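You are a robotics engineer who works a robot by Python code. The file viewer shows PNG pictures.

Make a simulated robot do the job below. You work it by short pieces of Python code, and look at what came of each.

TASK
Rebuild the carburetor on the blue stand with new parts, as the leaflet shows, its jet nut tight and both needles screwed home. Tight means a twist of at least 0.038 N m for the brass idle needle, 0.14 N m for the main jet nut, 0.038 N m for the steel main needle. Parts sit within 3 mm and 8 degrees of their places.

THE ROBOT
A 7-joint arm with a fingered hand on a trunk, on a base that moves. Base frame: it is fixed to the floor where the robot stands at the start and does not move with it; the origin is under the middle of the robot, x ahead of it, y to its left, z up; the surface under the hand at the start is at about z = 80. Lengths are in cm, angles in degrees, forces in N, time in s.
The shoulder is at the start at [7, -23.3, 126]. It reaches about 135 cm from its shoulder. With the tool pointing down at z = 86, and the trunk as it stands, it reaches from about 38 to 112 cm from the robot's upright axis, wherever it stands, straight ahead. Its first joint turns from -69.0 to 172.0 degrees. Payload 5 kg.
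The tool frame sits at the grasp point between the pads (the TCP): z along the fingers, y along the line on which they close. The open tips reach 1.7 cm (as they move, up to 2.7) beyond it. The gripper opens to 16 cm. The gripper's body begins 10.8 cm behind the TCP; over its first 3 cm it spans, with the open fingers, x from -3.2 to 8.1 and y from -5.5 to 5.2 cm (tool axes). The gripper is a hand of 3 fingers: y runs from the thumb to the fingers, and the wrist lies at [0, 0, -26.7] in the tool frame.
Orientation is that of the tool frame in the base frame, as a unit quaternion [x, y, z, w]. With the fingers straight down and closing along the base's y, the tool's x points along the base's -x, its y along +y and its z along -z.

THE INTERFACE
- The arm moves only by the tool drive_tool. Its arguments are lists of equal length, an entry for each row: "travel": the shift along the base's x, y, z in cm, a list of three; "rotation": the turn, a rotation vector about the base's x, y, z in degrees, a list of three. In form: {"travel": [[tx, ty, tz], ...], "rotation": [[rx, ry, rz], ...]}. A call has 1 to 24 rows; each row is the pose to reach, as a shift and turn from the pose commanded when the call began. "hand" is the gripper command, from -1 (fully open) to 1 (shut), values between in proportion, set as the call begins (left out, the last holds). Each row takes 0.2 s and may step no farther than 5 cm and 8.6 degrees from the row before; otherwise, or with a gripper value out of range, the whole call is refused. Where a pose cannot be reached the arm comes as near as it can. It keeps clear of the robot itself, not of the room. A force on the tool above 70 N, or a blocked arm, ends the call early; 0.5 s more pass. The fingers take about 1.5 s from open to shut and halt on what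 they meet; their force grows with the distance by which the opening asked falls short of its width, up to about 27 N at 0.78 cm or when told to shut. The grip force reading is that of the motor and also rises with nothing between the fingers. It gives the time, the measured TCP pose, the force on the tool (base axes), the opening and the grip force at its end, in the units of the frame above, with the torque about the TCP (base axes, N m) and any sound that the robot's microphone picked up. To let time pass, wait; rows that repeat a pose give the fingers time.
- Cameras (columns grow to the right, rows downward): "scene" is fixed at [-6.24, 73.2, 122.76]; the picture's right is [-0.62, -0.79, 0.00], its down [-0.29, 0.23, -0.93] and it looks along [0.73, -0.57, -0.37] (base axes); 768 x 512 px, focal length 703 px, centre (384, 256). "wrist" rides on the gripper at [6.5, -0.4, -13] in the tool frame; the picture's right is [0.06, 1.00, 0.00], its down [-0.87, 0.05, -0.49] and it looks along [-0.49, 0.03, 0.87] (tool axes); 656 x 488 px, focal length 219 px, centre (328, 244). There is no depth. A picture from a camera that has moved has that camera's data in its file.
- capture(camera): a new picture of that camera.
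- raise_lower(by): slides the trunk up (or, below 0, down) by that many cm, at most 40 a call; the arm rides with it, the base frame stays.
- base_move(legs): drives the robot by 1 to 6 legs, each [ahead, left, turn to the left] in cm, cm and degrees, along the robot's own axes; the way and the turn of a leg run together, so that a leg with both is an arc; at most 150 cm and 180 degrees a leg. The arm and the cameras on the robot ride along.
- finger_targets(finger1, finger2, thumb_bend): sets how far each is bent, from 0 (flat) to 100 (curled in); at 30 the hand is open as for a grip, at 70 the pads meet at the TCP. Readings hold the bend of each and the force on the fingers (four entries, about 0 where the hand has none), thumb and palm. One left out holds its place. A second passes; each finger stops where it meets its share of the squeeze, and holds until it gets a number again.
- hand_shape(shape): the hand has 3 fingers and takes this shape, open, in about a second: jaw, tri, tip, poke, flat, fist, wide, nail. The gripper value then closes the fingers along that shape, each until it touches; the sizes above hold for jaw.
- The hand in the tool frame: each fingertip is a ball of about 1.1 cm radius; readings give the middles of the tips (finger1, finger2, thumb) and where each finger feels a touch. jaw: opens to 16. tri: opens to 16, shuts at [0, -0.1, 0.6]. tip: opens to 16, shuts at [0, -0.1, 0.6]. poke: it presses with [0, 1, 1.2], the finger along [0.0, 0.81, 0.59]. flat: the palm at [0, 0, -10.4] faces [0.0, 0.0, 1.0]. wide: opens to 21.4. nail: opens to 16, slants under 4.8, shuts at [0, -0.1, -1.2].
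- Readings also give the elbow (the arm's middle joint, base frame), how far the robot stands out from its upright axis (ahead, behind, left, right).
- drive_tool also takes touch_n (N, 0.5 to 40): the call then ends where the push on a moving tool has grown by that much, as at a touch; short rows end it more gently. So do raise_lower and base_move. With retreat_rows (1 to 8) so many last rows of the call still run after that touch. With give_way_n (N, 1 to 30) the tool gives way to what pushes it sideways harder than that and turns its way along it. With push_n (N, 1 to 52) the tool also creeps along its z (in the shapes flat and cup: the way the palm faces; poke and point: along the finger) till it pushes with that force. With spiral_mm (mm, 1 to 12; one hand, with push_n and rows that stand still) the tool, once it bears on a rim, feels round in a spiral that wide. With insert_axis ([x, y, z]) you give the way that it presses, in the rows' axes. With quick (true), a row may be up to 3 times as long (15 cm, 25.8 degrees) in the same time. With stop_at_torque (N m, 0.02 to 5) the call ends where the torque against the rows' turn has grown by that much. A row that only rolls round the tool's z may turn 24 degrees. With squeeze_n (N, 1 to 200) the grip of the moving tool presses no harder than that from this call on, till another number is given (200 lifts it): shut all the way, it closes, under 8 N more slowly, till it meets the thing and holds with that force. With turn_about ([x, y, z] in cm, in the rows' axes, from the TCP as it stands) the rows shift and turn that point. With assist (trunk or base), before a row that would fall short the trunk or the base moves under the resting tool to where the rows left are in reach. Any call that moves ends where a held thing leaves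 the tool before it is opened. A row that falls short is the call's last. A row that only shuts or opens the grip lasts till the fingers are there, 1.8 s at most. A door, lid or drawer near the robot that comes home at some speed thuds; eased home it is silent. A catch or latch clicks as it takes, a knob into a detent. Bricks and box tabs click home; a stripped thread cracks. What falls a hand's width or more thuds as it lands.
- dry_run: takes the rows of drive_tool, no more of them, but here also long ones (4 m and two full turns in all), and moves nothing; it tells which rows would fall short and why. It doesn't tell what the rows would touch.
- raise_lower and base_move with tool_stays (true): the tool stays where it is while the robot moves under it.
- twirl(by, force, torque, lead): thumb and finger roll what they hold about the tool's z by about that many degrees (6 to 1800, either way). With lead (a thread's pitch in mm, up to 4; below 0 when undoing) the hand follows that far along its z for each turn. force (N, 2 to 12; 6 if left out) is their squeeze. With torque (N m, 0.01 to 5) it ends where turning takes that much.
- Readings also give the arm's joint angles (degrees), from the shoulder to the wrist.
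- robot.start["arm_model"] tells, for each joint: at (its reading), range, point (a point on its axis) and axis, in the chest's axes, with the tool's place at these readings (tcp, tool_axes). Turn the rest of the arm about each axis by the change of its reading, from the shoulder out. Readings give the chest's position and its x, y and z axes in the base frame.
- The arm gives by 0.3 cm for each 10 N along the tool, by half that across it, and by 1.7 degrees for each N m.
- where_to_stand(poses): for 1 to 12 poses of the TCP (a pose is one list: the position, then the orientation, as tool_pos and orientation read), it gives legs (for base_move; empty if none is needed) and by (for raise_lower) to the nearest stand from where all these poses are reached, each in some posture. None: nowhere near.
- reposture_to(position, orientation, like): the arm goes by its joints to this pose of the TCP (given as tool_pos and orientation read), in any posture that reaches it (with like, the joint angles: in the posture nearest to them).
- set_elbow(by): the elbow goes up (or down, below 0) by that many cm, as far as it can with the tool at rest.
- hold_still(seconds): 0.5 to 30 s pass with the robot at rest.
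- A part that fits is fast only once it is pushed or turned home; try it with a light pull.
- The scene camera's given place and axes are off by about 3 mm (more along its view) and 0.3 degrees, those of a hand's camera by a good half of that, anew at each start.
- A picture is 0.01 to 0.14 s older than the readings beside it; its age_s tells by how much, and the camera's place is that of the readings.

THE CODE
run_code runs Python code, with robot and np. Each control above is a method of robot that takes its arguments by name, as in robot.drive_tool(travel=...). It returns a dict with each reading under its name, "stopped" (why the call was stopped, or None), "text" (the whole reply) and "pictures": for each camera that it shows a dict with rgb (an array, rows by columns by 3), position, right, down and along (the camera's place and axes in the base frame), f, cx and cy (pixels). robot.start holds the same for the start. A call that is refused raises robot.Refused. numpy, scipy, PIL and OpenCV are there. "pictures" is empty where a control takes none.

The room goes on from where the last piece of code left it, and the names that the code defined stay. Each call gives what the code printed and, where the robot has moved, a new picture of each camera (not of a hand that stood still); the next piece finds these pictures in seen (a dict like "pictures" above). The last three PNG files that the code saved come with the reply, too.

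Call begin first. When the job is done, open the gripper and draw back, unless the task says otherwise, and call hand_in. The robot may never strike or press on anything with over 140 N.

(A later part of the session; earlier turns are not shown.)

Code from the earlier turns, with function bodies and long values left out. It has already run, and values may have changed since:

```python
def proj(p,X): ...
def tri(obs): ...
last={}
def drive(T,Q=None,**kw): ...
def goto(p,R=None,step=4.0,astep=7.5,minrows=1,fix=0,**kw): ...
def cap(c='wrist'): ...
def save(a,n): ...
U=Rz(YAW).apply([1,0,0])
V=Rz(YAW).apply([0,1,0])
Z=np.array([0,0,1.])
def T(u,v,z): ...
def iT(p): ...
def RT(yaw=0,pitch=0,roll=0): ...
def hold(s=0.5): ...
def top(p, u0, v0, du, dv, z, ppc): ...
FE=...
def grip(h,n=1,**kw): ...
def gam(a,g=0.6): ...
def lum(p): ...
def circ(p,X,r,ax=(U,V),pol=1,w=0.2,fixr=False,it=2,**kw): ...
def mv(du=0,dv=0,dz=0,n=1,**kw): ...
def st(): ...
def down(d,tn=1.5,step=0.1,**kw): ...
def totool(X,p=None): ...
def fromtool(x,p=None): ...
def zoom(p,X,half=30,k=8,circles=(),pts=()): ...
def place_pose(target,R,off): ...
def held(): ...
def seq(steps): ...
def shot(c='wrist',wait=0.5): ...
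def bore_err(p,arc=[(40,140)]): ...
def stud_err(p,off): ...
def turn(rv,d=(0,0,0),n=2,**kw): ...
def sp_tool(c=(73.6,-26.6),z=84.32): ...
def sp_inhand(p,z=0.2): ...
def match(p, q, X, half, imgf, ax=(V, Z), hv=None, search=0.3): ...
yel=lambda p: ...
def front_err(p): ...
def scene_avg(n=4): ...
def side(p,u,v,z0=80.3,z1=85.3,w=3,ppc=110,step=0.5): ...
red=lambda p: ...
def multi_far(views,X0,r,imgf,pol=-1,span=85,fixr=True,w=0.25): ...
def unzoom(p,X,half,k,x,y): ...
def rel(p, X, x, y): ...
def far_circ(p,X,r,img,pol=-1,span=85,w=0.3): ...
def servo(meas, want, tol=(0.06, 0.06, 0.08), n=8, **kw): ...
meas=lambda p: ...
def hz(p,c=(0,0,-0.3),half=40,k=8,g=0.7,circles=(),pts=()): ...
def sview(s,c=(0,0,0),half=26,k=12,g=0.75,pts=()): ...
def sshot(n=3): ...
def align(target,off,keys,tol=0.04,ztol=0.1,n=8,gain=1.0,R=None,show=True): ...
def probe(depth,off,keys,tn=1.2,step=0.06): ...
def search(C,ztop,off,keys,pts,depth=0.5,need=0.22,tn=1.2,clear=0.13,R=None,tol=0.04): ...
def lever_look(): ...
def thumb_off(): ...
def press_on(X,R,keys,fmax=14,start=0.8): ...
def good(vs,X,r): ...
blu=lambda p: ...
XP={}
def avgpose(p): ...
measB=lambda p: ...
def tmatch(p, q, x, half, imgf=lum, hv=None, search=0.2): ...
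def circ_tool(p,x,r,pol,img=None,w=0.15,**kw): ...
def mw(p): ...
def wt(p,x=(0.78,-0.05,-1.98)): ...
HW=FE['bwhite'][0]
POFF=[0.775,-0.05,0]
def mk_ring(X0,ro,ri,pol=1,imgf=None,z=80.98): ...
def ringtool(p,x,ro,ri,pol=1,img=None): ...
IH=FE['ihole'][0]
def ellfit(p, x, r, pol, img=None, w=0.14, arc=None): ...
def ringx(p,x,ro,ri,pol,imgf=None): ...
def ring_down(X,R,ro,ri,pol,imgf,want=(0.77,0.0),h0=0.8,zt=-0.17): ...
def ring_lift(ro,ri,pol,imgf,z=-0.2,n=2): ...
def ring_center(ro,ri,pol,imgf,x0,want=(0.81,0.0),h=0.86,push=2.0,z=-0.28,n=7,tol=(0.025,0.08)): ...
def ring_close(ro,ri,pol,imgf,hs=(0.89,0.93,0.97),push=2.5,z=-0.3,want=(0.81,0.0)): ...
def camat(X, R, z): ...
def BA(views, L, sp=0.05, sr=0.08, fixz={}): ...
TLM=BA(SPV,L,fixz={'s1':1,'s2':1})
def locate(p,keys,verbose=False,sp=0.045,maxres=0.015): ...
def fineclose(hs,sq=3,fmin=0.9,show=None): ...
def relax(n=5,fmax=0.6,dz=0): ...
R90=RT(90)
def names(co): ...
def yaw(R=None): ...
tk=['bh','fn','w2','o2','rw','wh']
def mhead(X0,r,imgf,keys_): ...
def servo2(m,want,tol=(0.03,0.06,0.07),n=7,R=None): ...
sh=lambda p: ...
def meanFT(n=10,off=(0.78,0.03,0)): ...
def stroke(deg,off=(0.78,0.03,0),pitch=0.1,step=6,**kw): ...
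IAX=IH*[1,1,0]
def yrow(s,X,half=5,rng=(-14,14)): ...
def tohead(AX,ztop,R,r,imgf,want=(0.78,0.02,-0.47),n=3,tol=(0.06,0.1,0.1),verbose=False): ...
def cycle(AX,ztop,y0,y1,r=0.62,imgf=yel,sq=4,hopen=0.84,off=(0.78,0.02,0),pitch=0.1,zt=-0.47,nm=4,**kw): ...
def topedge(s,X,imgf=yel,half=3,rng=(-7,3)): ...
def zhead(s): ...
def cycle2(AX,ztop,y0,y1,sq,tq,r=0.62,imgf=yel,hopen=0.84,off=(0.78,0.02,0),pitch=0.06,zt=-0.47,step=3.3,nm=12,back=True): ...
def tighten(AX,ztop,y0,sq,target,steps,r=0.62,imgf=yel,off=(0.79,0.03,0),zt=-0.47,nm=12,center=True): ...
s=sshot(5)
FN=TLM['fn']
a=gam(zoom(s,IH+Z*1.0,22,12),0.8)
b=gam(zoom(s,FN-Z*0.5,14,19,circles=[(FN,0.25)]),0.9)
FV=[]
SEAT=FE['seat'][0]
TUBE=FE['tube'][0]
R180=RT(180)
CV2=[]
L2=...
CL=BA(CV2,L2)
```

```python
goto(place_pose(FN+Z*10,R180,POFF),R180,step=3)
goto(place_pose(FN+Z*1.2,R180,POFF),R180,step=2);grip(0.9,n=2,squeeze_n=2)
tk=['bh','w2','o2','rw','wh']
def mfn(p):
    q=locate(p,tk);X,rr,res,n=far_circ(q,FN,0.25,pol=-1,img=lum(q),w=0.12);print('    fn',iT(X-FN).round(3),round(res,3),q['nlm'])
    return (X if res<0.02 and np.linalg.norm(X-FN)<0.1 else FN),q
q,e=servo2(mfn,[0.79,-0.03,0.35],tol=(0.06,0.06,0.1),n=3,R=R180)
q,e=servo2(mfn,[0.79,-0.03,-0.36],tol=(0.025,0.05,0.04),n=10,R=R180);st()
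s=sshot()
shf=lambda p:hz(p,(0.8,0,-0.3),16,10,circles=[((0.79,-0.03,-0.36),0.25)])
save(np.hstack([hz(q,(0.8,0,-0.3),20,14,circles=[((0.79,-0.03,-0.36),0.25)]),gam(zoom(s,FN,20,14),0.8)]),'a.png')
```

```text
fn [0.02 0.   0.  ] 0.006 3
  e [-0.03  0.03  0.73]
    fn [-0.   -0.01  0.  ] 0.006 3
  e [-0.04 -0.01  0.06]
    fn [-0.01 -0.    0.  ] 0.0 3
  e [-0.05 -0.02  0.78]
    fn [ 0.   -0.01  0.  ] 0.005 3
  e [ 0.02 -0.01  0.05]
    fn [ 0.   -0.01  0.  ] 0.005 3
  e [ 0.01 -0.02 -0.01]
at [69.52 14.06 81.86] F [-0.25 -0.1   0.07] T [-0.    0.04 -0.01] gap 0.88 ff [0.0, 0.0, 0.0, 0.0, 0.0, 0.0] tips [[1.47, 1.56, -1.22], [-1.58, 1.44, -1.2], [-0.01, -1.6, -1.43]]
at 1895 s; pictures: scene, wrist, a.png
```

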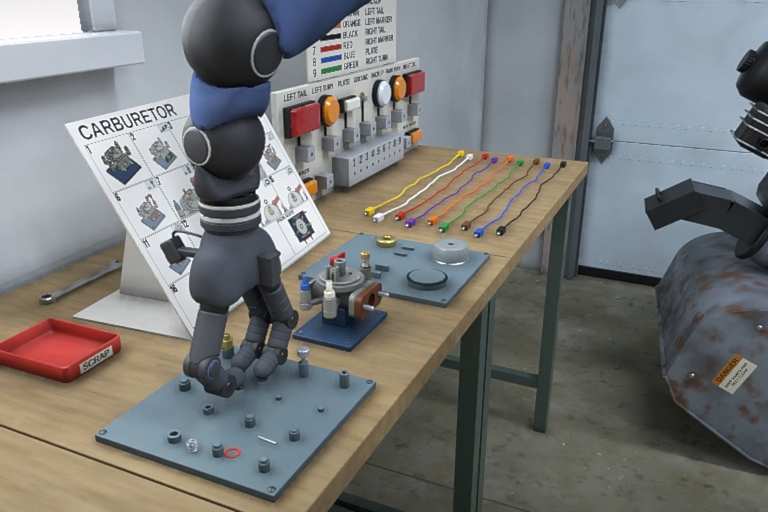

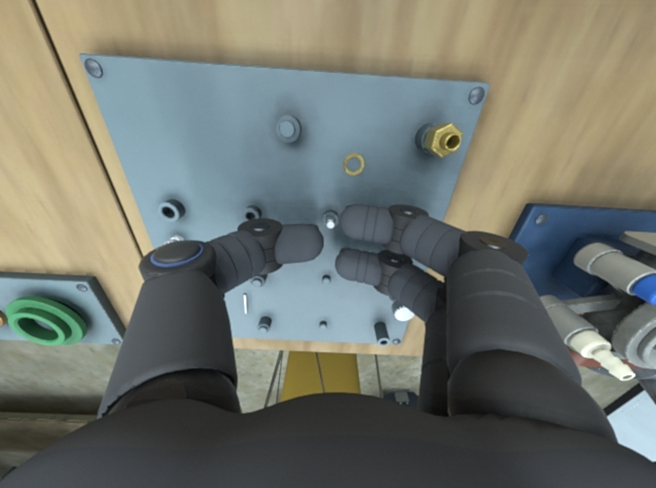

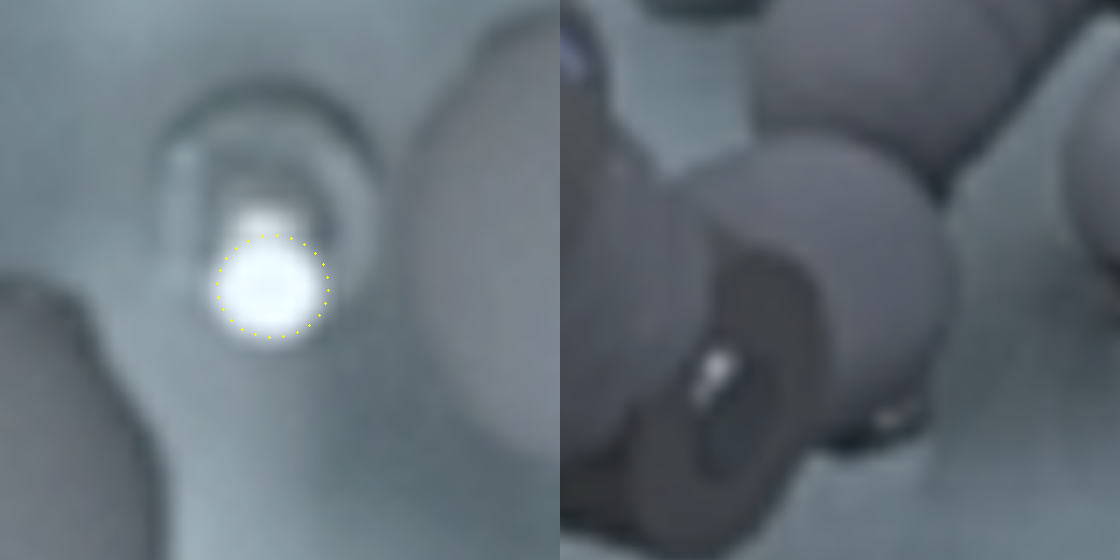

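```python
ims=fineclose([0.95,0.96,0.97,1.0],sq=2,fmin=0.7,show=shf)
hold(1.5);st();ims.append(shf(shot()))
save(np.hstack(ims),'a.png')
```

```text
0.95 at [69.52 14.05 81.86] F [-0.34 -0.4   0.01] T [ 0.04 -0.    0.  ] gap 0.55 ff [0.1, 0.0, 0.1, 0.0, 0.1, 0.1] tips [[1.43, 1.28, -1.22], [-1.52, 1.28, -1.2], [0.03, -1.37, -1.34]] 
0.96 at [69.52 14.06 81.86] F [ 0.21 -0.06 -0.23] T [-0.03  0.    0.01] gap 0.44 ff [0.1, 0.1, 0.0, 0.0, 0.1, 0.0] tips [[1.48, 1.25, -1.24], [-1.52, 1.19, -1.21], [0.02, -1.34, -1.32]] 
0.97 at [69.52 14.05 81.85] F [ 0.22 -0.1  -0.09] T [-0.   -0.01 -0.04] gap 0.0 ff [1.5, 0.0, 0.1, 0.1, 1.4, 0.0] tips [[1.5, 0.82, -1.24], [-1.45, 0.85, -1.21], [-0.04, -1.11, -1.25]] {'touch': [[0.93, 0.21, -0.2], None, [0.7, -0.3, -0.25]]}
at [69.52 14.06 81.86] F [ 0.05 -0.13 -0.24] T [-0.03  0.03 -0.02] gap 0.0 ff [1.5, 0.0, 0.0, 0.0, 1.5, 0.1] tips [[1.53, 0.86, -1.16], [-1.45, 0.85, -1.21], [-0.04, -1.11, -1.25]] {'touch': [[0.95, 0.16, -0.22], None, [0.65, -0.35, -0.19]]}
at 1901 s; pictures: scene, wrist, a.png
```

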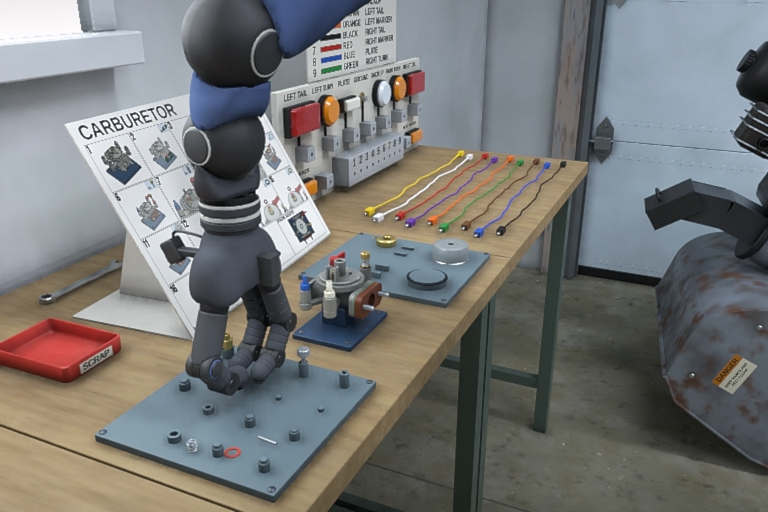

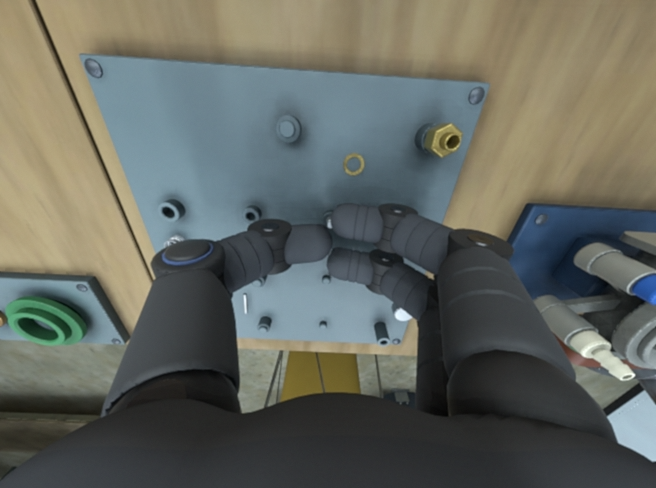

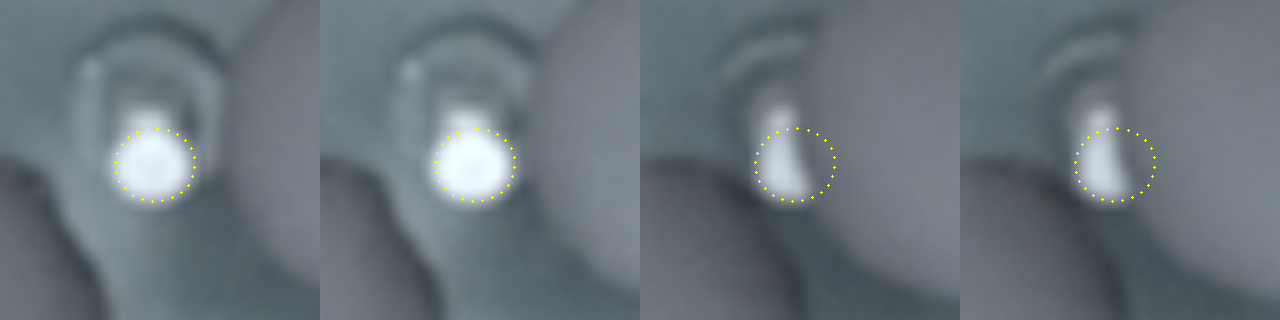

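```python
r=drive([Z*0.06*(i+1) for i in range(16)]);print(r['stopped']);st()
ims=[shf(shot())]
FOFF=[0.79,-0.05,0]
mv(dz=2.0,n=5)
IV=[]
for y_ in (180,150,115,80):
    R_=RT(y_);goto(place_pose(T(68,19,85),R_,FOFF),R_,step=1.0,astep=3);hold(0.5)
    s=sshot(5);q=locate(shot(),tk+['s1']);IV.append((s,q));st();print(q['nlm'])
ims2=[]
for s,q in IV:
    pts=[fromtool([0.79,-0.05,z_],q) for z_ in (-0.36,0.3,0.94)]
    ims2.append(gam(zoom(s,pts[1],12,18,pts=pts),0.9))
save(np.hstack(ims2),'b.png');save(np.hstack(ims+[shf(q) for s,q in IV]),'a.png')
```

```text
None
at [69.56 14.02 82.74] F [ 0.71 -0.14 -0.2 ] T [-0.    0.01  0.02] gap 0.0 ff [0.9, 0.0, 0.0, 0.0, 0.9, 0.1] tips [[1.43, 0.77, -1.2], [-1.45, 0.85, -1.21], [-0.02, -1.02, -1.36]] {'touch': [[0.84, 0.06, -0.2], None, [0.61, -0.27, -0.21]]}
at [67.13 19.07 85.16] F [ 0.06  0.26 -0.07] T [ 0.01  0.   -0.05] gap 0.0 ff [0.1, 0.0, 0.0, 0.0, 0.1, 0.0] tips [[1.52, 0.69, -1.18], [-1.45, 0.85, -1.21], [-0.02, -0.88, -1.36]] 
5
at [67.42 19.23 84.76] F [0.38 0.22 0.01] T [ 0.    0.   -0.03] gap 0.0 ff [0.0, 0.1, 0.0, 0.1, 0.0, 0.0] tips [[1.52, 0.69, -1.18], [-1.45, 0.85, -1.21], [-0.02, -0.88, -1.36]] 
5
at [67.63 19.93 85.22] F [-0.07  0.18  0.09] T [0.01 0.02 0.04] gap 0.0 ff [0.1, 0.0, 0.1, 0.0, 0.0, 0.1] tips [[1.52, 0.69, -1.18], [-1.45, 0.85, -1.21], [-0.02, -0.88, -1.36]] 
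3
at [68.17 19.69 84.79] F [ 0.06 -0.29 -0.01] T [ 0.    0.02 -0.02] gap 0.0 ff [0.0, 0.0, 0.0, 0.0, 0.1, 0.0] tips [[1.52, 0.69, -1.18], [-1.45, 0.85, -1.21], [-0.02, -0.88, -1.36]] 
4
at 1922 s; pictures: scene, wrist, b.png, a.png
```

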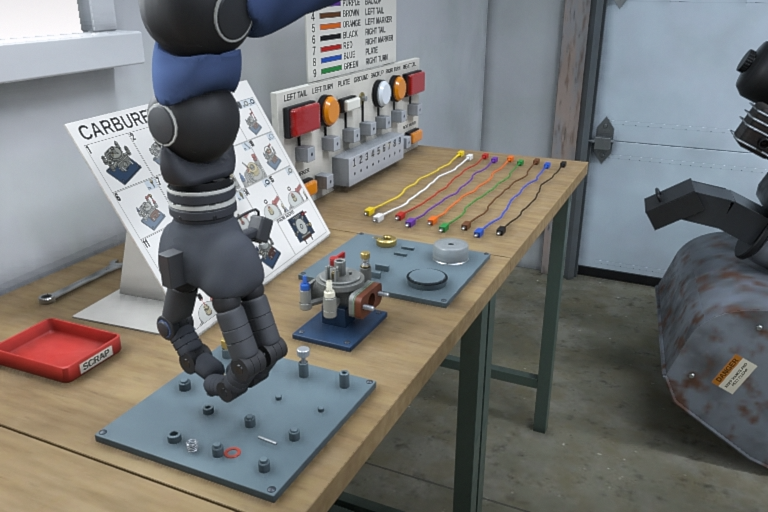

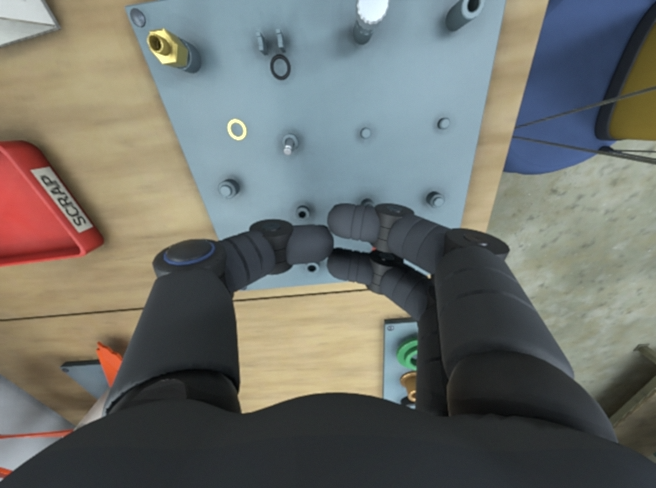

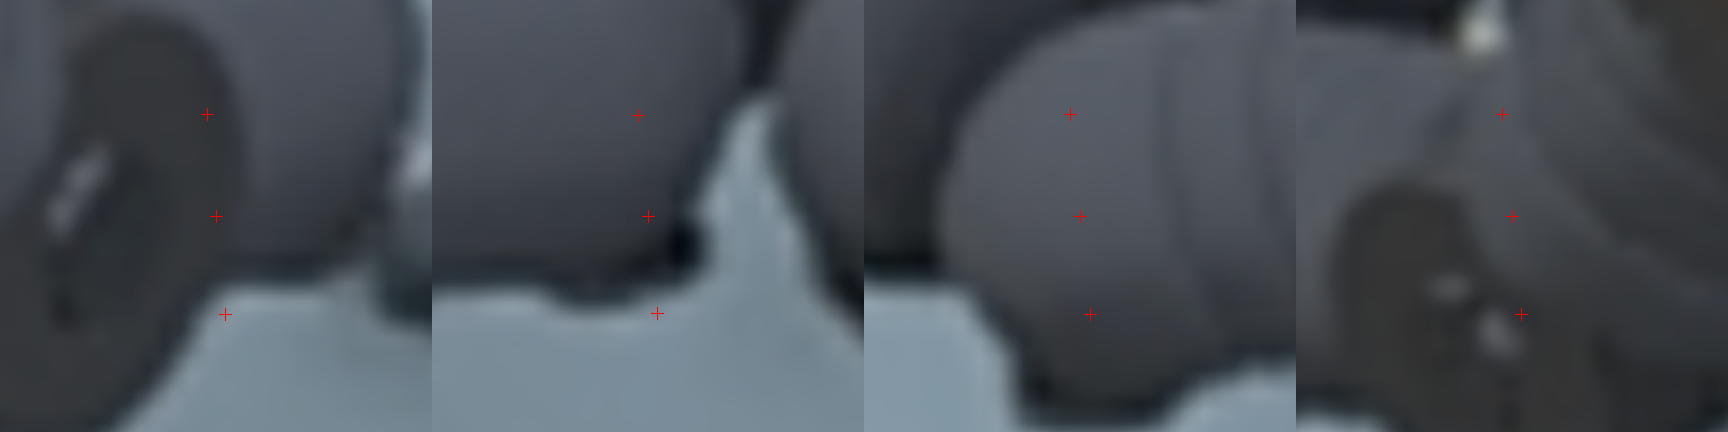

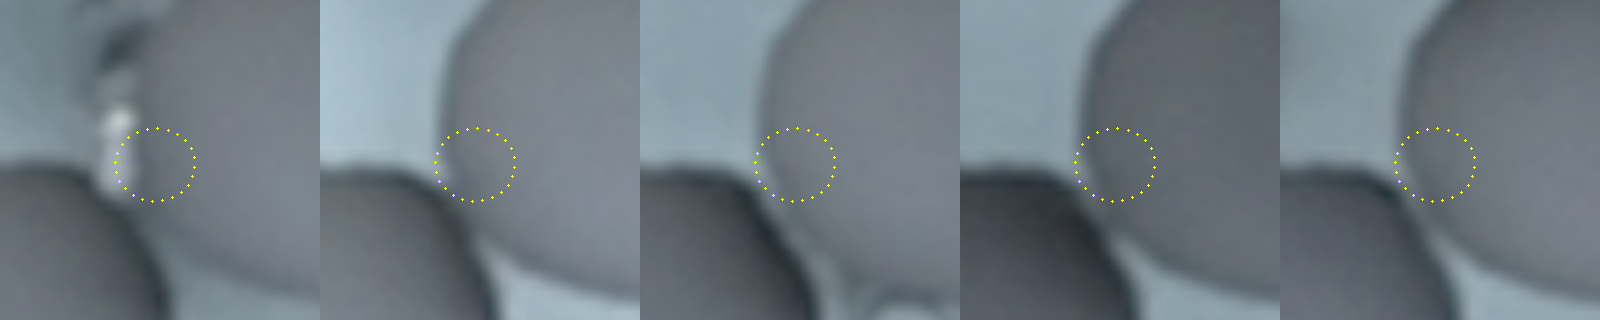

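```python
grip(0.8,n=2,squeeze_n=3)
mv(dz=2)
FV=[]
for tgt in [camat(FN,R90,87),place_pose(FN+Z*3.5,R90,POFF)]:
    goto(tgt,R90,step=2);FV.append(locate(shot(),tk))
goto(place_pose(FN+Z*6+T(0,-6,0),R90,POFF),R90,step=2)
s=sshot(5)
save(np.hstack([zoom(p,FN-Z*0.4,14,18,circles=[(FN,0.25)]) for p in FV]+[gam(zoom(s,FN-Z*0.5,14,18,circles=[(FN,0.25)]),0.9)]),'b.png')
```

```text
at 1929 s; pictures: scene, wrist, b.png
```

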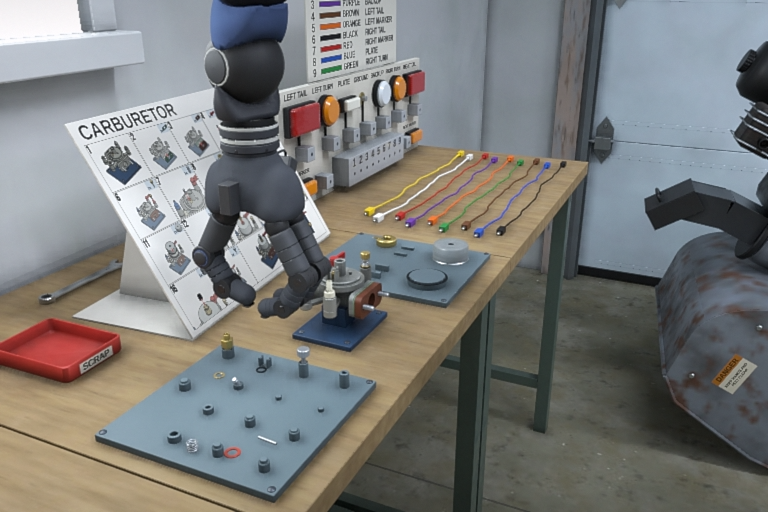

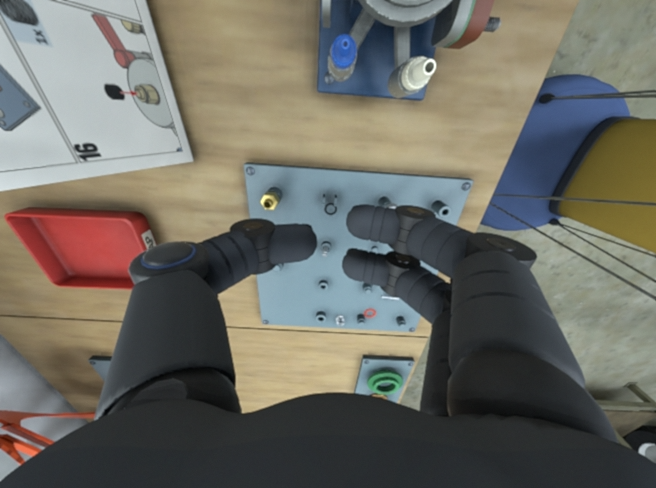

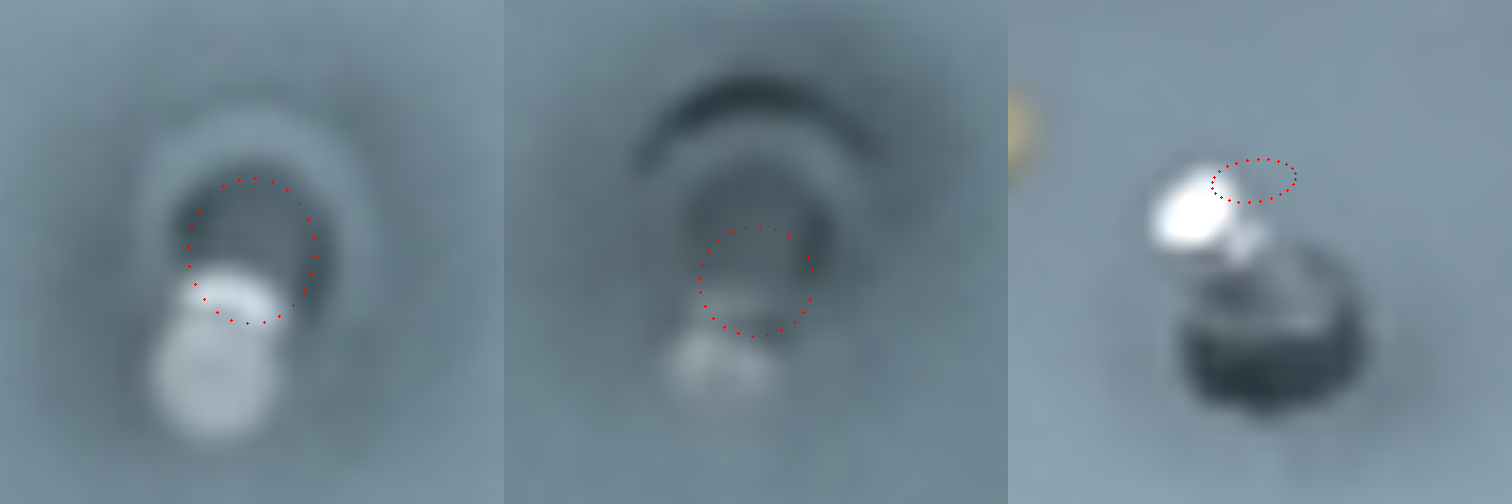

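```python
c0=proj(FV[0],FN-Z*0.4);c1=proj(FV[1],FN-Z*0.4);c2=proj(s,FN-Z*0.5)
obs=[(FV[0],*(c0-14+np.array([216,378])/18)),(FV[1],*(c1-14+np.array([720-504,368])/18))]
print(iT(tri(obs)[0]-FN),tri(obs)[1])
# scene offset from the earlier upright picture: needle top was ~(0,+0.2px) from its projection
obs.append((s,*(c2-14+np.array([1195-1008,208-4])/18)))
HT,res=tri(obs);print(iT(HT-FN),res)
R162=RT(163)
grip(0.72,n=2);hold(0.5);tb=np.mean([hold(0.5)['fingertips'][2]],0);print(tb)
dirv=(HT-FN)*[1,1,0];dirv/=np.linalg.norm(dirv);print(iT(dirv),iT(R162.apply([0,1,0])))
NO=[0.4,tb[1]+0.78,-0.13]
goto(place_pose(FN+dirv*1.0+Z*4,R162,NO),R162,step=2)
goto(place_pose(FN+dirv*1.0+Z*0.5,R162,NO),R162,step=1)
q,d=align(FN*[1,1,0]+dirv*1.0+Z*81.95,NO,tk,tol=0.06,ztol=0.06,n=5,R=R162);st()
s=sshot()
save(np.hstack([zoom(q,FN,22,12,circles=[(FN,0.25),(HT,0.25)],pts=[fromtool(NO,q)]),gam(zoom(s,FN,22,12),0.8)]),'a.png')
```

```text
[ 0.12  0.45 -0.13] [[-0.1, 0.0], [0.1, -0.0]]
[0.13 0.42 0.03] [[-0.1, -0.4], [0.1, 0.3], [-0.0, 0.1]]
[ 0.06 -2.36 -1.38]
[0.29 0.96 0.  ] [-0.29 -0.96  0.  ]
  err [-0.028, -0.035, -0.778] 2
  err [-0.013, -0.003, 0.035] 2
at [69.61 13.72 81.84] F [ 0.23 -0.22  0.04] T [ 0.02 -0.01  0.01] gap 2.11 ff [0.0, 0.1, 0.0, 0.1, 0.1, 0.0] tips [[1.5, 2.2, -1.2], [-1.51, 2.19, -1.21], [0.06, -2.36, -1.38]]
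at 1936 s; pictures: scene, wrist, a.png
```

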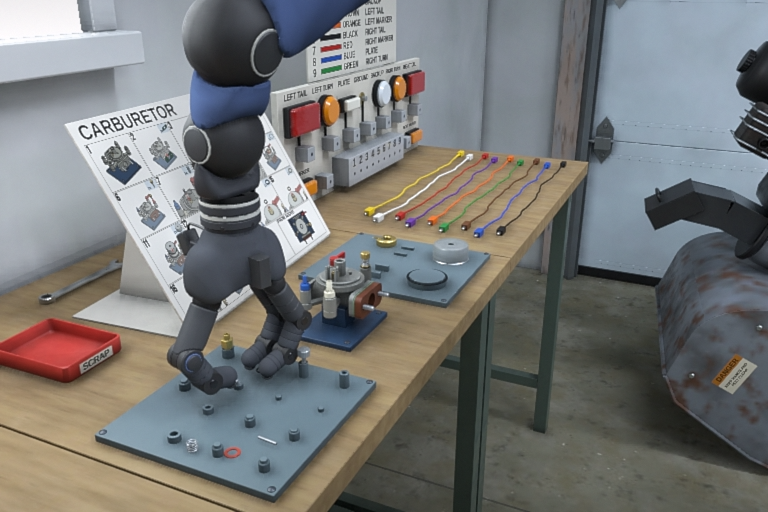

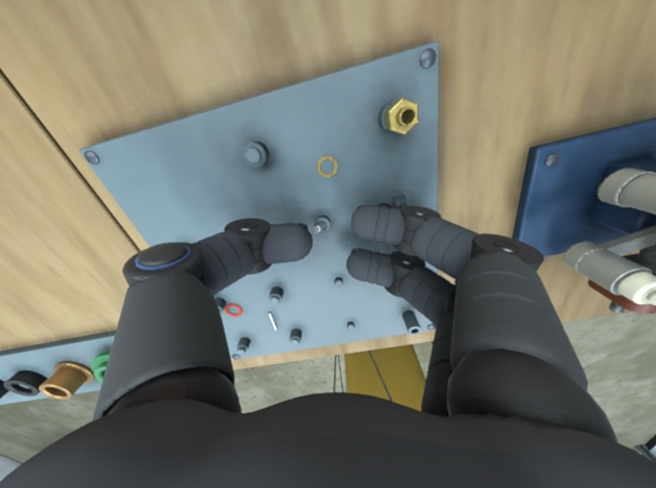

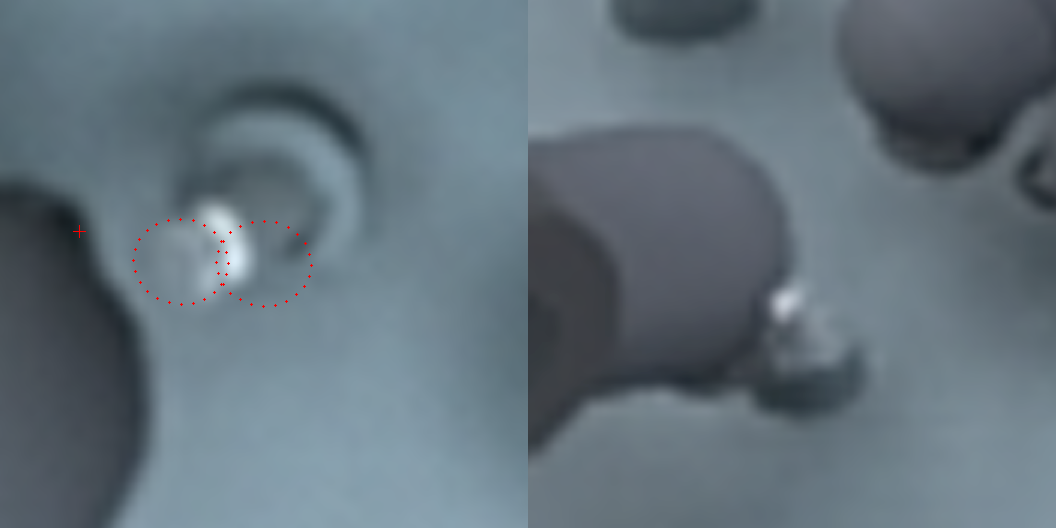

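```python
ims=[]
for dist in (0.65,0.52,0.42,0.33):
    q=locate(shot(),tk);d=FN*[1,1,0]+dirv*dist+Z*81.95-fromtool(NO,q)
    r=drive([d*(i+1)/4 for i in range(4)],touch_n=1.5)
    q=locate(shot(),tk);print(dist,r['stopped'],iT(fromtool(NO,q)-FN),last['finger forces'])
    ims.append(zoom(q,FN,18,11,circles=[(FN,0.25)]))
    if r['stopped']: break
save(np.hstack(ims),'a.png')
```

```text
0.65 None [ 0.25  0.61 -0.23] [0.0, 0.0, 0.0, 0.0, 0.0, 0.0]
0.52 stopped in row 4: the force on the tool changed by as much as was asked; the commanded pose now lies on the row's line, as far along as the tool got [ 0.12  0.52 -0.14] [0.0, 0.7, 0.1, 0.0, 2.2, 0.0]
at 1941 s; pictures: scene, wrist, a.png
```

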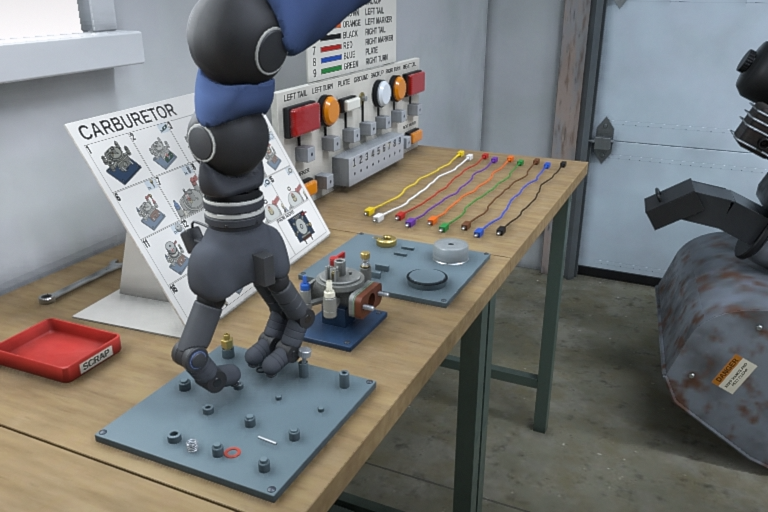

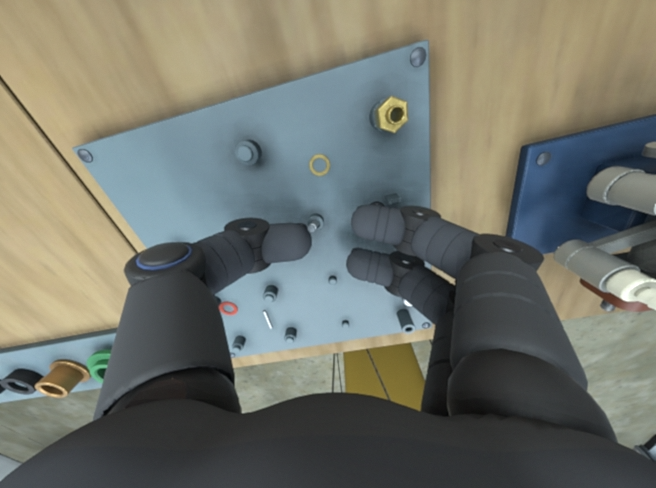

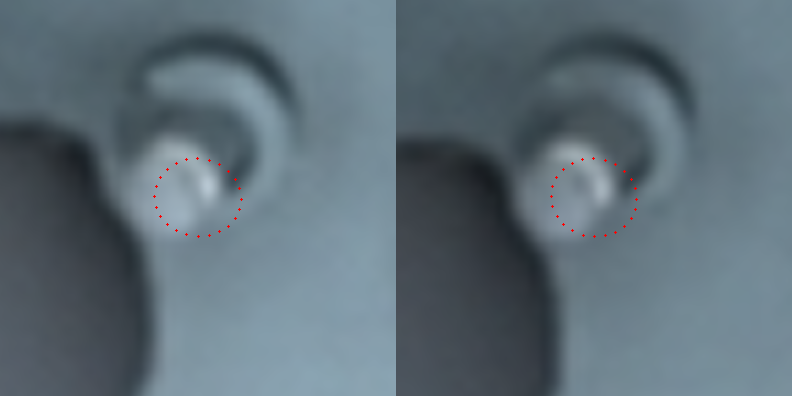

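```python
st()
for t_ in last.get('touch',[]):
    if t_: print(iT(fromtool(t_)))
r=drive([dirv*0.25,dirv*0.5]);mv(dz=3.5,n=4);st()
grip(0.85,n=1)
FV=[]
for tgt in [camat(FN,R162,87.5)]:
    goto(tgt,R162,step=2);FV.append(locate(shot(),tk))
s=sshot(5)
save(np.hstack([zoom(p,FN-Z*0.4,14,18,circles=[(FN,0.25)]) for p in FV]+[gam(zoom(s,FN-Z*0.5,14,18,circles=[(FN,0.25)]),0.9),zoom(FV[0],XP['steel'],14,18,circles=[(XP['steel'],0.7)])]),'b.png')
```

```text
at [69.52 13.26 82.06] F [1.09 0.21 2.53] T [0.03 0.05 0.03] gap 2.18 ff [0.0, 0.7, 0.1, 0.0, 2.2, 0.0] tips [[1.5, 2.2, -1.2], [-1.56, 2.17, -1.09], [-0.02, -2.22, -1.32]] {'touch': [None, [-2.5, 5.48, -2.49], [0.53, -1.57, -0.18]]}
[65.52  8.76 84.55]
[70.49 14.61 82.24]
at [69.66 13.7  85.39] F [ 0.4  -0.76 -0.2 ] T [-0.02 -0.01 -0.02] gap 2.26 ff [0.0, 0.0, 0.0, 0.0, 0.1, 0.1] tips [[1.5, 2.2, -1.2], [-1.54, 2.16, -1.26], [-0.11, -2.36, -1.3]]
at 1947 s; pictures: scene, wrist, b.png
```

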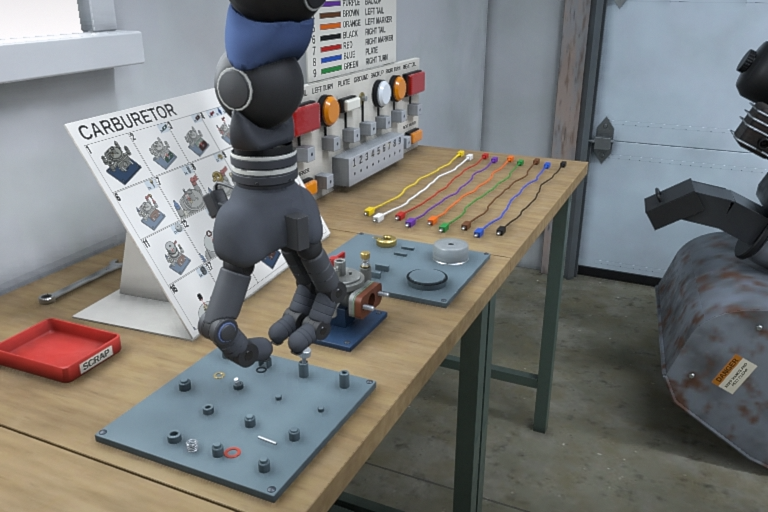

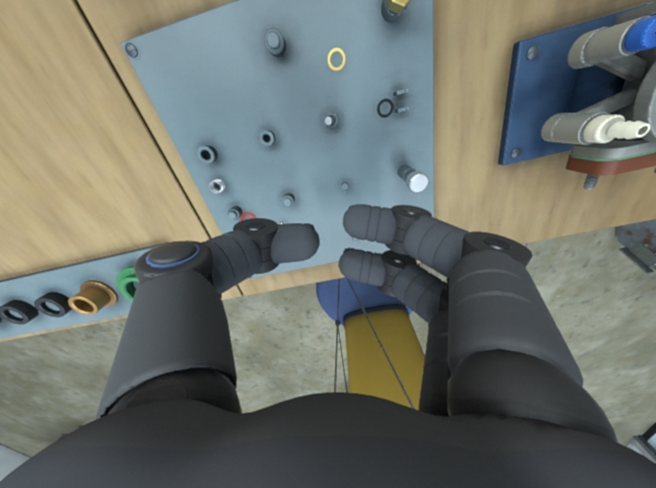

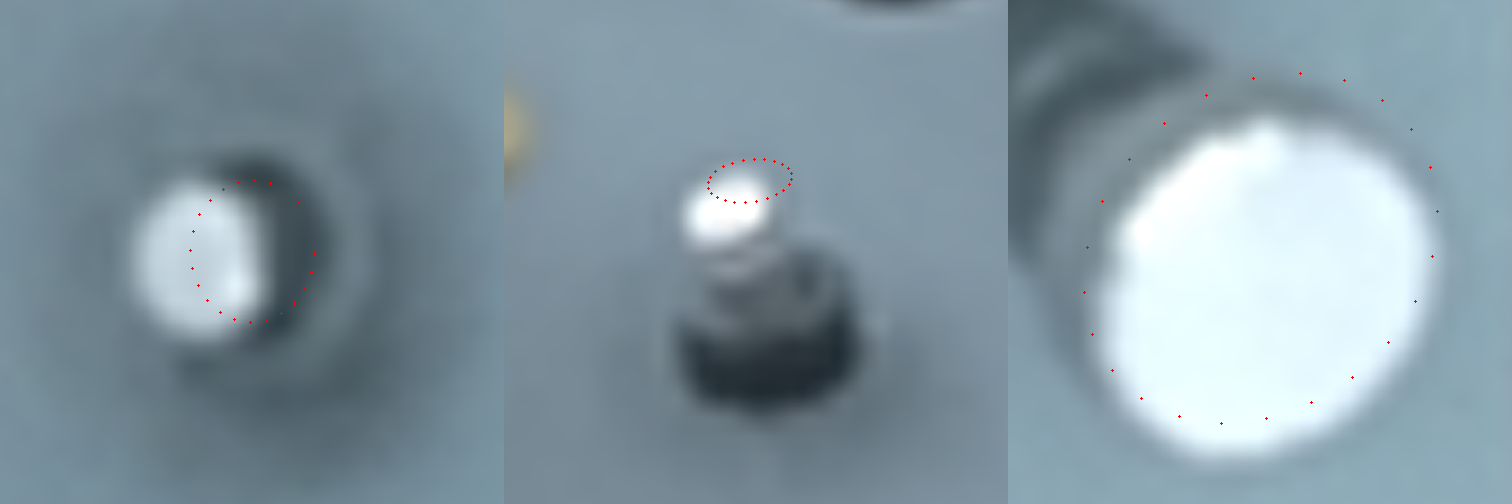

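```python
def hand_model(PP):
    B=[]  # spheres (centre, radius) relative to the pinch point
    for c,r_,sg in [((1.5,0.84,-1.22),1.07,1),((-1.5,0.84,-1.22),1.07,1),((0,-1.1,-1.3),1.17,-1)]:
        for t in np.linspace(0,3,7): B.append((np.array(c)+[0,sg*t*0.966,-t*0.26],r_+(0.12 if t>2.2 else 0)))
    for (x0,x1,y0,y1) in [(0.9,2.1,0.17,1.1),(-2.1,-0.9,0.17,1.1),(-0.68,0.68,-0.31,-1.35)]:
        for x_ in np.linspace(x0,x1,7):
            for y_ in np.linspace(y0,y1,6): B.append((np.array([x_,y_,-0.22]),0.06))
    C=np.array([b[0] for b in B])-PP;r_=np.array([b[1] for b in B]);return C,r_
HC,HR=hand_model(np.array([0.79,-0.07,-0.22]))
def sd_cyl(P,c,r_,top):
    dr=np.hypot(P[...,0]-c[0],P[...,1]-c[1])-r_;dz=P[...,2]-top
    return np.hypot(np.maximum(dr,0),np.maximum(dz,0))+np.minimum(np.maximum(dr,dz),0)
def sd_box(P,lo,hi,top):
    c=(np.array(lo)+hi)/2;h_=(np.array(hi)-lo)/2;d_=np.abs(P[...,:2]-c)-h_;dz=P[...,2:]-top;d_=np.concatenate([d_,dz],-1)
    return np.linalg.norm(np.maximum(d_,0),axis=-1)+np.minimum(d_.max(-1),0)
def sd_carb(P):
    return np.min([sd_cyl(P,(67.64,-4.825),0.72,89.5),sd_box(P,(66.87,-3.1),(67.17,-2.37),89.45),sd_box(P,(68.08,-3.1),(68.38,-2.37),89.45),sd_cyl(P,(67.64,-4.825),2.55,87.7),sd_cyl(P,(67.64,-4.825),3.05,87.4),
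        sd_cyl(P,(67.63,-3.54),0.5,88.36),sd_cyl(P,(66.42,0.16),0.4,88.9),sd_cyl(P,(66.42,0.16),0.7,87.55),sd_cyl(P,(70.22,-0.44),0.3,88.55),sd_cyl(P,(66.64,-10.02),0.7,88.92),sd_cyl(P,(70.83,-9),0.8,87.9),
        sd_cyl(P,(68.7,-5.25),0.2,88.1),sd_cyl(P,(66.6,-5.25),0.2,88.1)],0)
MT_=np.stack([U,V,Z])
def lowest(R_,mg=0.04):
    W=R_.apply(HC)@MT_.T;zs=np.arange(90.5,88.4,-0.03)
    P=W[None]+np.stack([np.full_like(zs,67.63),np.full_like(zs,-3.54),zs],1)[:,None]
    ok=((sd_carb(P)-HR)>mg).all(1);k=np.argmin(ok) if not ok.all() else len(zs)
    return zs[max(k-1,0)]
res_=[]
for y_ in range(-90,240,6):
    for pi_ in range(-30,31,10):
        for ro_ in range(-30,31,10):
            res_.append((lowest(RT(y_,pi_,ro_)),y_,pi_,ro_))
res_.sort()
print([(round(a,2),b,c,d) for a,b,c,d in res_[:25]])
print([(round(a,2),b) for a,b,c,d in res_ if c==0 and d==0][:10])
print([(round(a,2),b,c,d) for a,b,c,d in res_ if np.hypot(c,d)<=23][:15])
```

```text
[(np.float64(89.42), 60, 10, 0), (np.float64(89.45), 42, 10, 10), (np.float64(89.48), 42, 20, 10), (np.float64(89.48), 48, 10, 10), (np.float64(89.48), 48, 20, 10), (np.float64(89.48), 54, 10, 10), (np.float64(89.48), 54, 20, 10), (np.float64(89.48), 60, 10, -10), (np.float64(89.51), 36, -10, 10), (np.float64(89.51), 36, 0, 10), (np.float64(89.51), 36, 10, 10), (np.float64(89.51), 42, -20, 10), (np.float64(89.51), 48, 10, 20), (np.float64(89.51), 48, 20, 20), (np.float64(89.51), 60, 0, -10), (np.float64(89.51), 60, 10, 10), (np.float64(89.51), 216, 0, -10), (np.float64(89.51), 216, 10, -10), (np.float64(89.54), 36, -20, 0), (np.float64(89.54), 36, -10, 0), (np.float64(89.54), 36, 20, 10), (np.float64(89.54), 42, -20, 0), (np.float64(89.54), 42, 30, 10), (np.float64(89.54), 48, 30, 10), (np.float64(89.54), 54, 10, 20)]
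[(np.float64(89.57), 36), (np.float64(89.57), 42), (np.float64(89.57), 48), (np.float64(89.57), 54), (np.float64(89.57), 60), (np.float64(89.57), 216), (np.float64(89.57), 222), (np.float64(89.6), 30), (np.float64(89.6), 66), (np.float64(89.6), 210)]
[(np.float64(89.42), 60, 10, 0), (np.float64(89.45), 42, 10, 10), (np.float64(89.48), 42, 20, 10), (np.float64(89.48), 48, 10, 10), (np.float64(89.48), 48, 20, 10), (np.float64(89.48), 54, 10, 10), (np.float64(89.48), 54, 20, 10), (np.float64(89.48), 60, 10, -10), (np.float64(89.51), 36, -10, 10), (np.float64(89.51), 36, 0, 10), (np.float64(89.51), 36, 10, 10), (np.float64(89.51), 42, -20, 10), (np.float64(89.51), 48, 10, 20), (np.float64(89.51), 60, 0, -10), (np.float64(89.51), 60, 10, 10)]
at 1947 s; pictures: none, as the robot has not moved
```

```python
R214=RT(214);PP=[0.79,-0.07,-0.22]
SEAT=CL['seat'];FE['seat']=(SEAT,0.29);FE['tube']=(CL['tube'],0.46)
mv(dz=6,n=2);grip(0.8,n=1)
goto(place_pose(SEAT+Z*6,R214,PP),R214,step=3)
goto(place_pose(SEAT+Z*1.55,R214,PP),R214,step=1,touch_n=2)
REF=[]
for i in range(3):
    if i: mv(dz=0.02)
    p=avgpose(shot());imgs=[p['rgb']]+[cap()['rgb'] for _ in range(3)];p['rgb']=np.mean(imgs,0).astype(np.uint8)
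    q=locate(p,['seat'],verbose=True);REF.append(q);print(iT(fromtool(PP,q)))
grip(1.0,n=4,squeeze_n=2);st()
p=shot()
save(np.hstack([zoom(REF[-1],SEAT+T(1.5,0,0),70,5),zoom(p,SEAT+T(1.5,0,0),70,5)]),'a.png')
r=down(0.7,tn=1.0,step=0.04);p=avgpose(shot());st();print(iT(fromtool(PP,p)))
mv(dz=1)
```

```text
seat [-0.023, -0.066, 0.0] 0.291 0.011 48
[67.46 -3.55 89.92]
    seat [-0.023, -0.059, 0.0] 0.292 0.01 48
[67.46 -3.55 89.93]
    seat [-0.023, -0.06, 0.0] 0.292 0.008 48
[67.46 -3.55 89.93]
at [66.82 -4.12 89.67] F [ 0.09 -0.09  0.13] T [-0.01 -0.    0.05] gap 0.0 ff [0.1, 0.1, 0.0, 0.1, 0.0, 0.1] tips [[1.49, 0.7, -1.2], [-1.52, 0.72, -1.25], [-0.01, -1.01, -1.44]] 
at [66.9  -4.21 89.4 ] F [0.21 0.2  0.33] T [-0.01 -0.   -0.01] gap 0.0 ff [0.5, 0.0, 0.1, 0.0, 0.0, 0.1] tips [[1.49, 0.7, -1.2], [-1.52, 0.72, -1.25], [-0.01, -1.01, -1.44]] {'touch': [[0.94, 0.79, -0.17], None, None]}
[67.5  -3.73 89.6 ]
at 1961 s; pictures: scene, wrist, a.png
```

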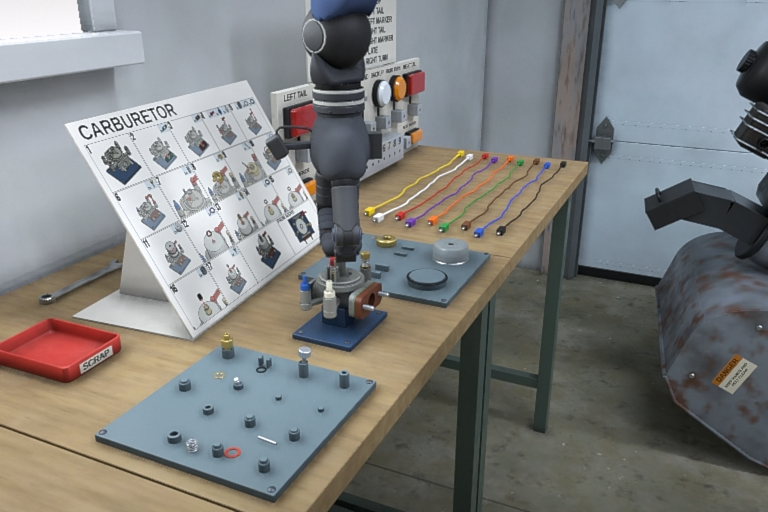

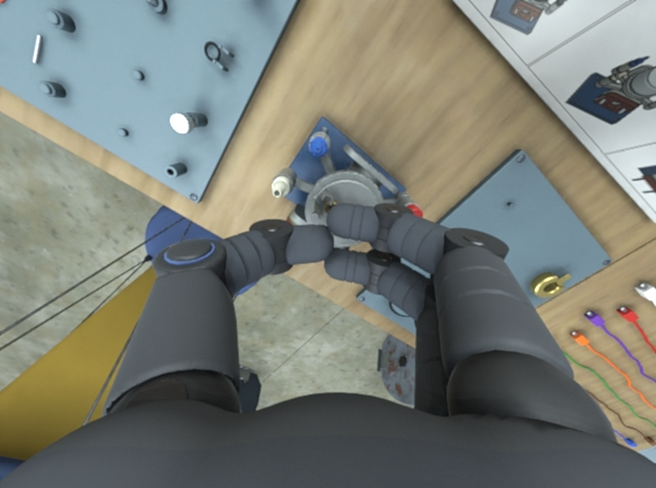

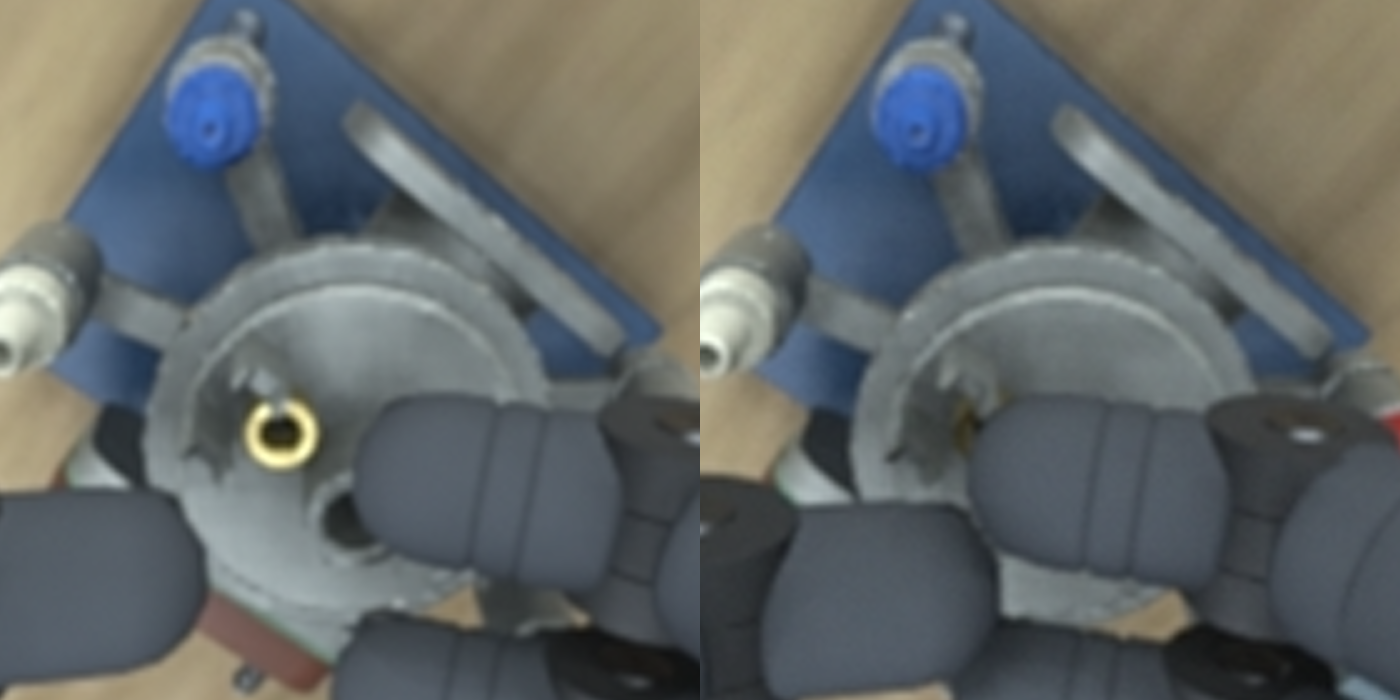

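```python
R176=RT(176)
mv(dz=3,n=2);grip(0.88,n=2,squeeze_n=3)
goto(place_pose(FN+Z*9,R176,PP),R176,step=3)
goto(camat(FN,R176,87),R176,step=2);q=locate(shot(),tk,verbose=True)
X,rr,res,n=circ(q,FN+T(0.06,0.22,-0.03),0.25,pol=-1,w=0.12,it=3,fixr=True);print('head',iT(X-FN),res)
a=zoom(q,FN,12,18,circles=[(FN,0.25),(X,0.25)])
lean=(X-FN)*[1,1,0]
GP=FN*[1,1,0]+U*(lean@U)*0.7+Z*81.87
goto(place_pose(GP+Z*1.2,R176,PP),R176,step=2)
q,d=align(GP+Z*0.6,PP,tk,tol=0.06,ztol=0.1,n=3,R=R176)
q,d=align(GP,PP,tk,tol=0.025,ztol=0.05,n=10,R=R176);st()
X,rr,res,n=far_circ(q,X,0.25,pol=-1,img=lum(q),w=0.12);print(totool(X,q),res)
save(np.hstack([a,hz(q,(0.8,0,-0.3),12,18,circles=[((0.79,-0.07,-0.5),0.25)])]),'a.png')
```

```text
bh [-0.053, -0.018, 0.0] 0.278 0.001 48
    w2 [-0.054, -0.043, 0.0] 0.4 0.001 48
    o2 [-0.061, -0.033, 0.0] 0.424 0.0 48
    rw [-0.035, 0.003, 0.0] 0.444 0.004 48
    wh [-0.036, -0.037, 0.0] 0.378 0.01 48
head [ 0.02  0.21 -0.03] 0.006054724197593203
  err [0.168, 0.047, -0.427] 3
  err [-0.024, 0.01, -0.136] 3
  err [0.016, -0.06, 0.086] 3
  err [0.015, -0.064, -0.52] 3
  err [0.017, 0.078, -0.006] 2
  err [0.013, -0.033, 0.027] 2
  err [-0.056, -0.028, -0.06] 2
  err [-0.015, 0.005, -0.021] 2
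at [69.5  14.11 81.64] F [-0.16  0.    0.38] T [-0.01  0.    0.02] gap 0.83 ff [0.0, 0.1, 0.1, 0.0, 0.0, 0.1] tips [[1.49, 1.53, -1.21], [-1.51, 1.41, -1.07], [0.05, -1.68, -1.33]] 
[ 0.79 -0.28 -0.48] 0.00863775938656166
at 1975 s; pictures: scene, wrist, a.png
```

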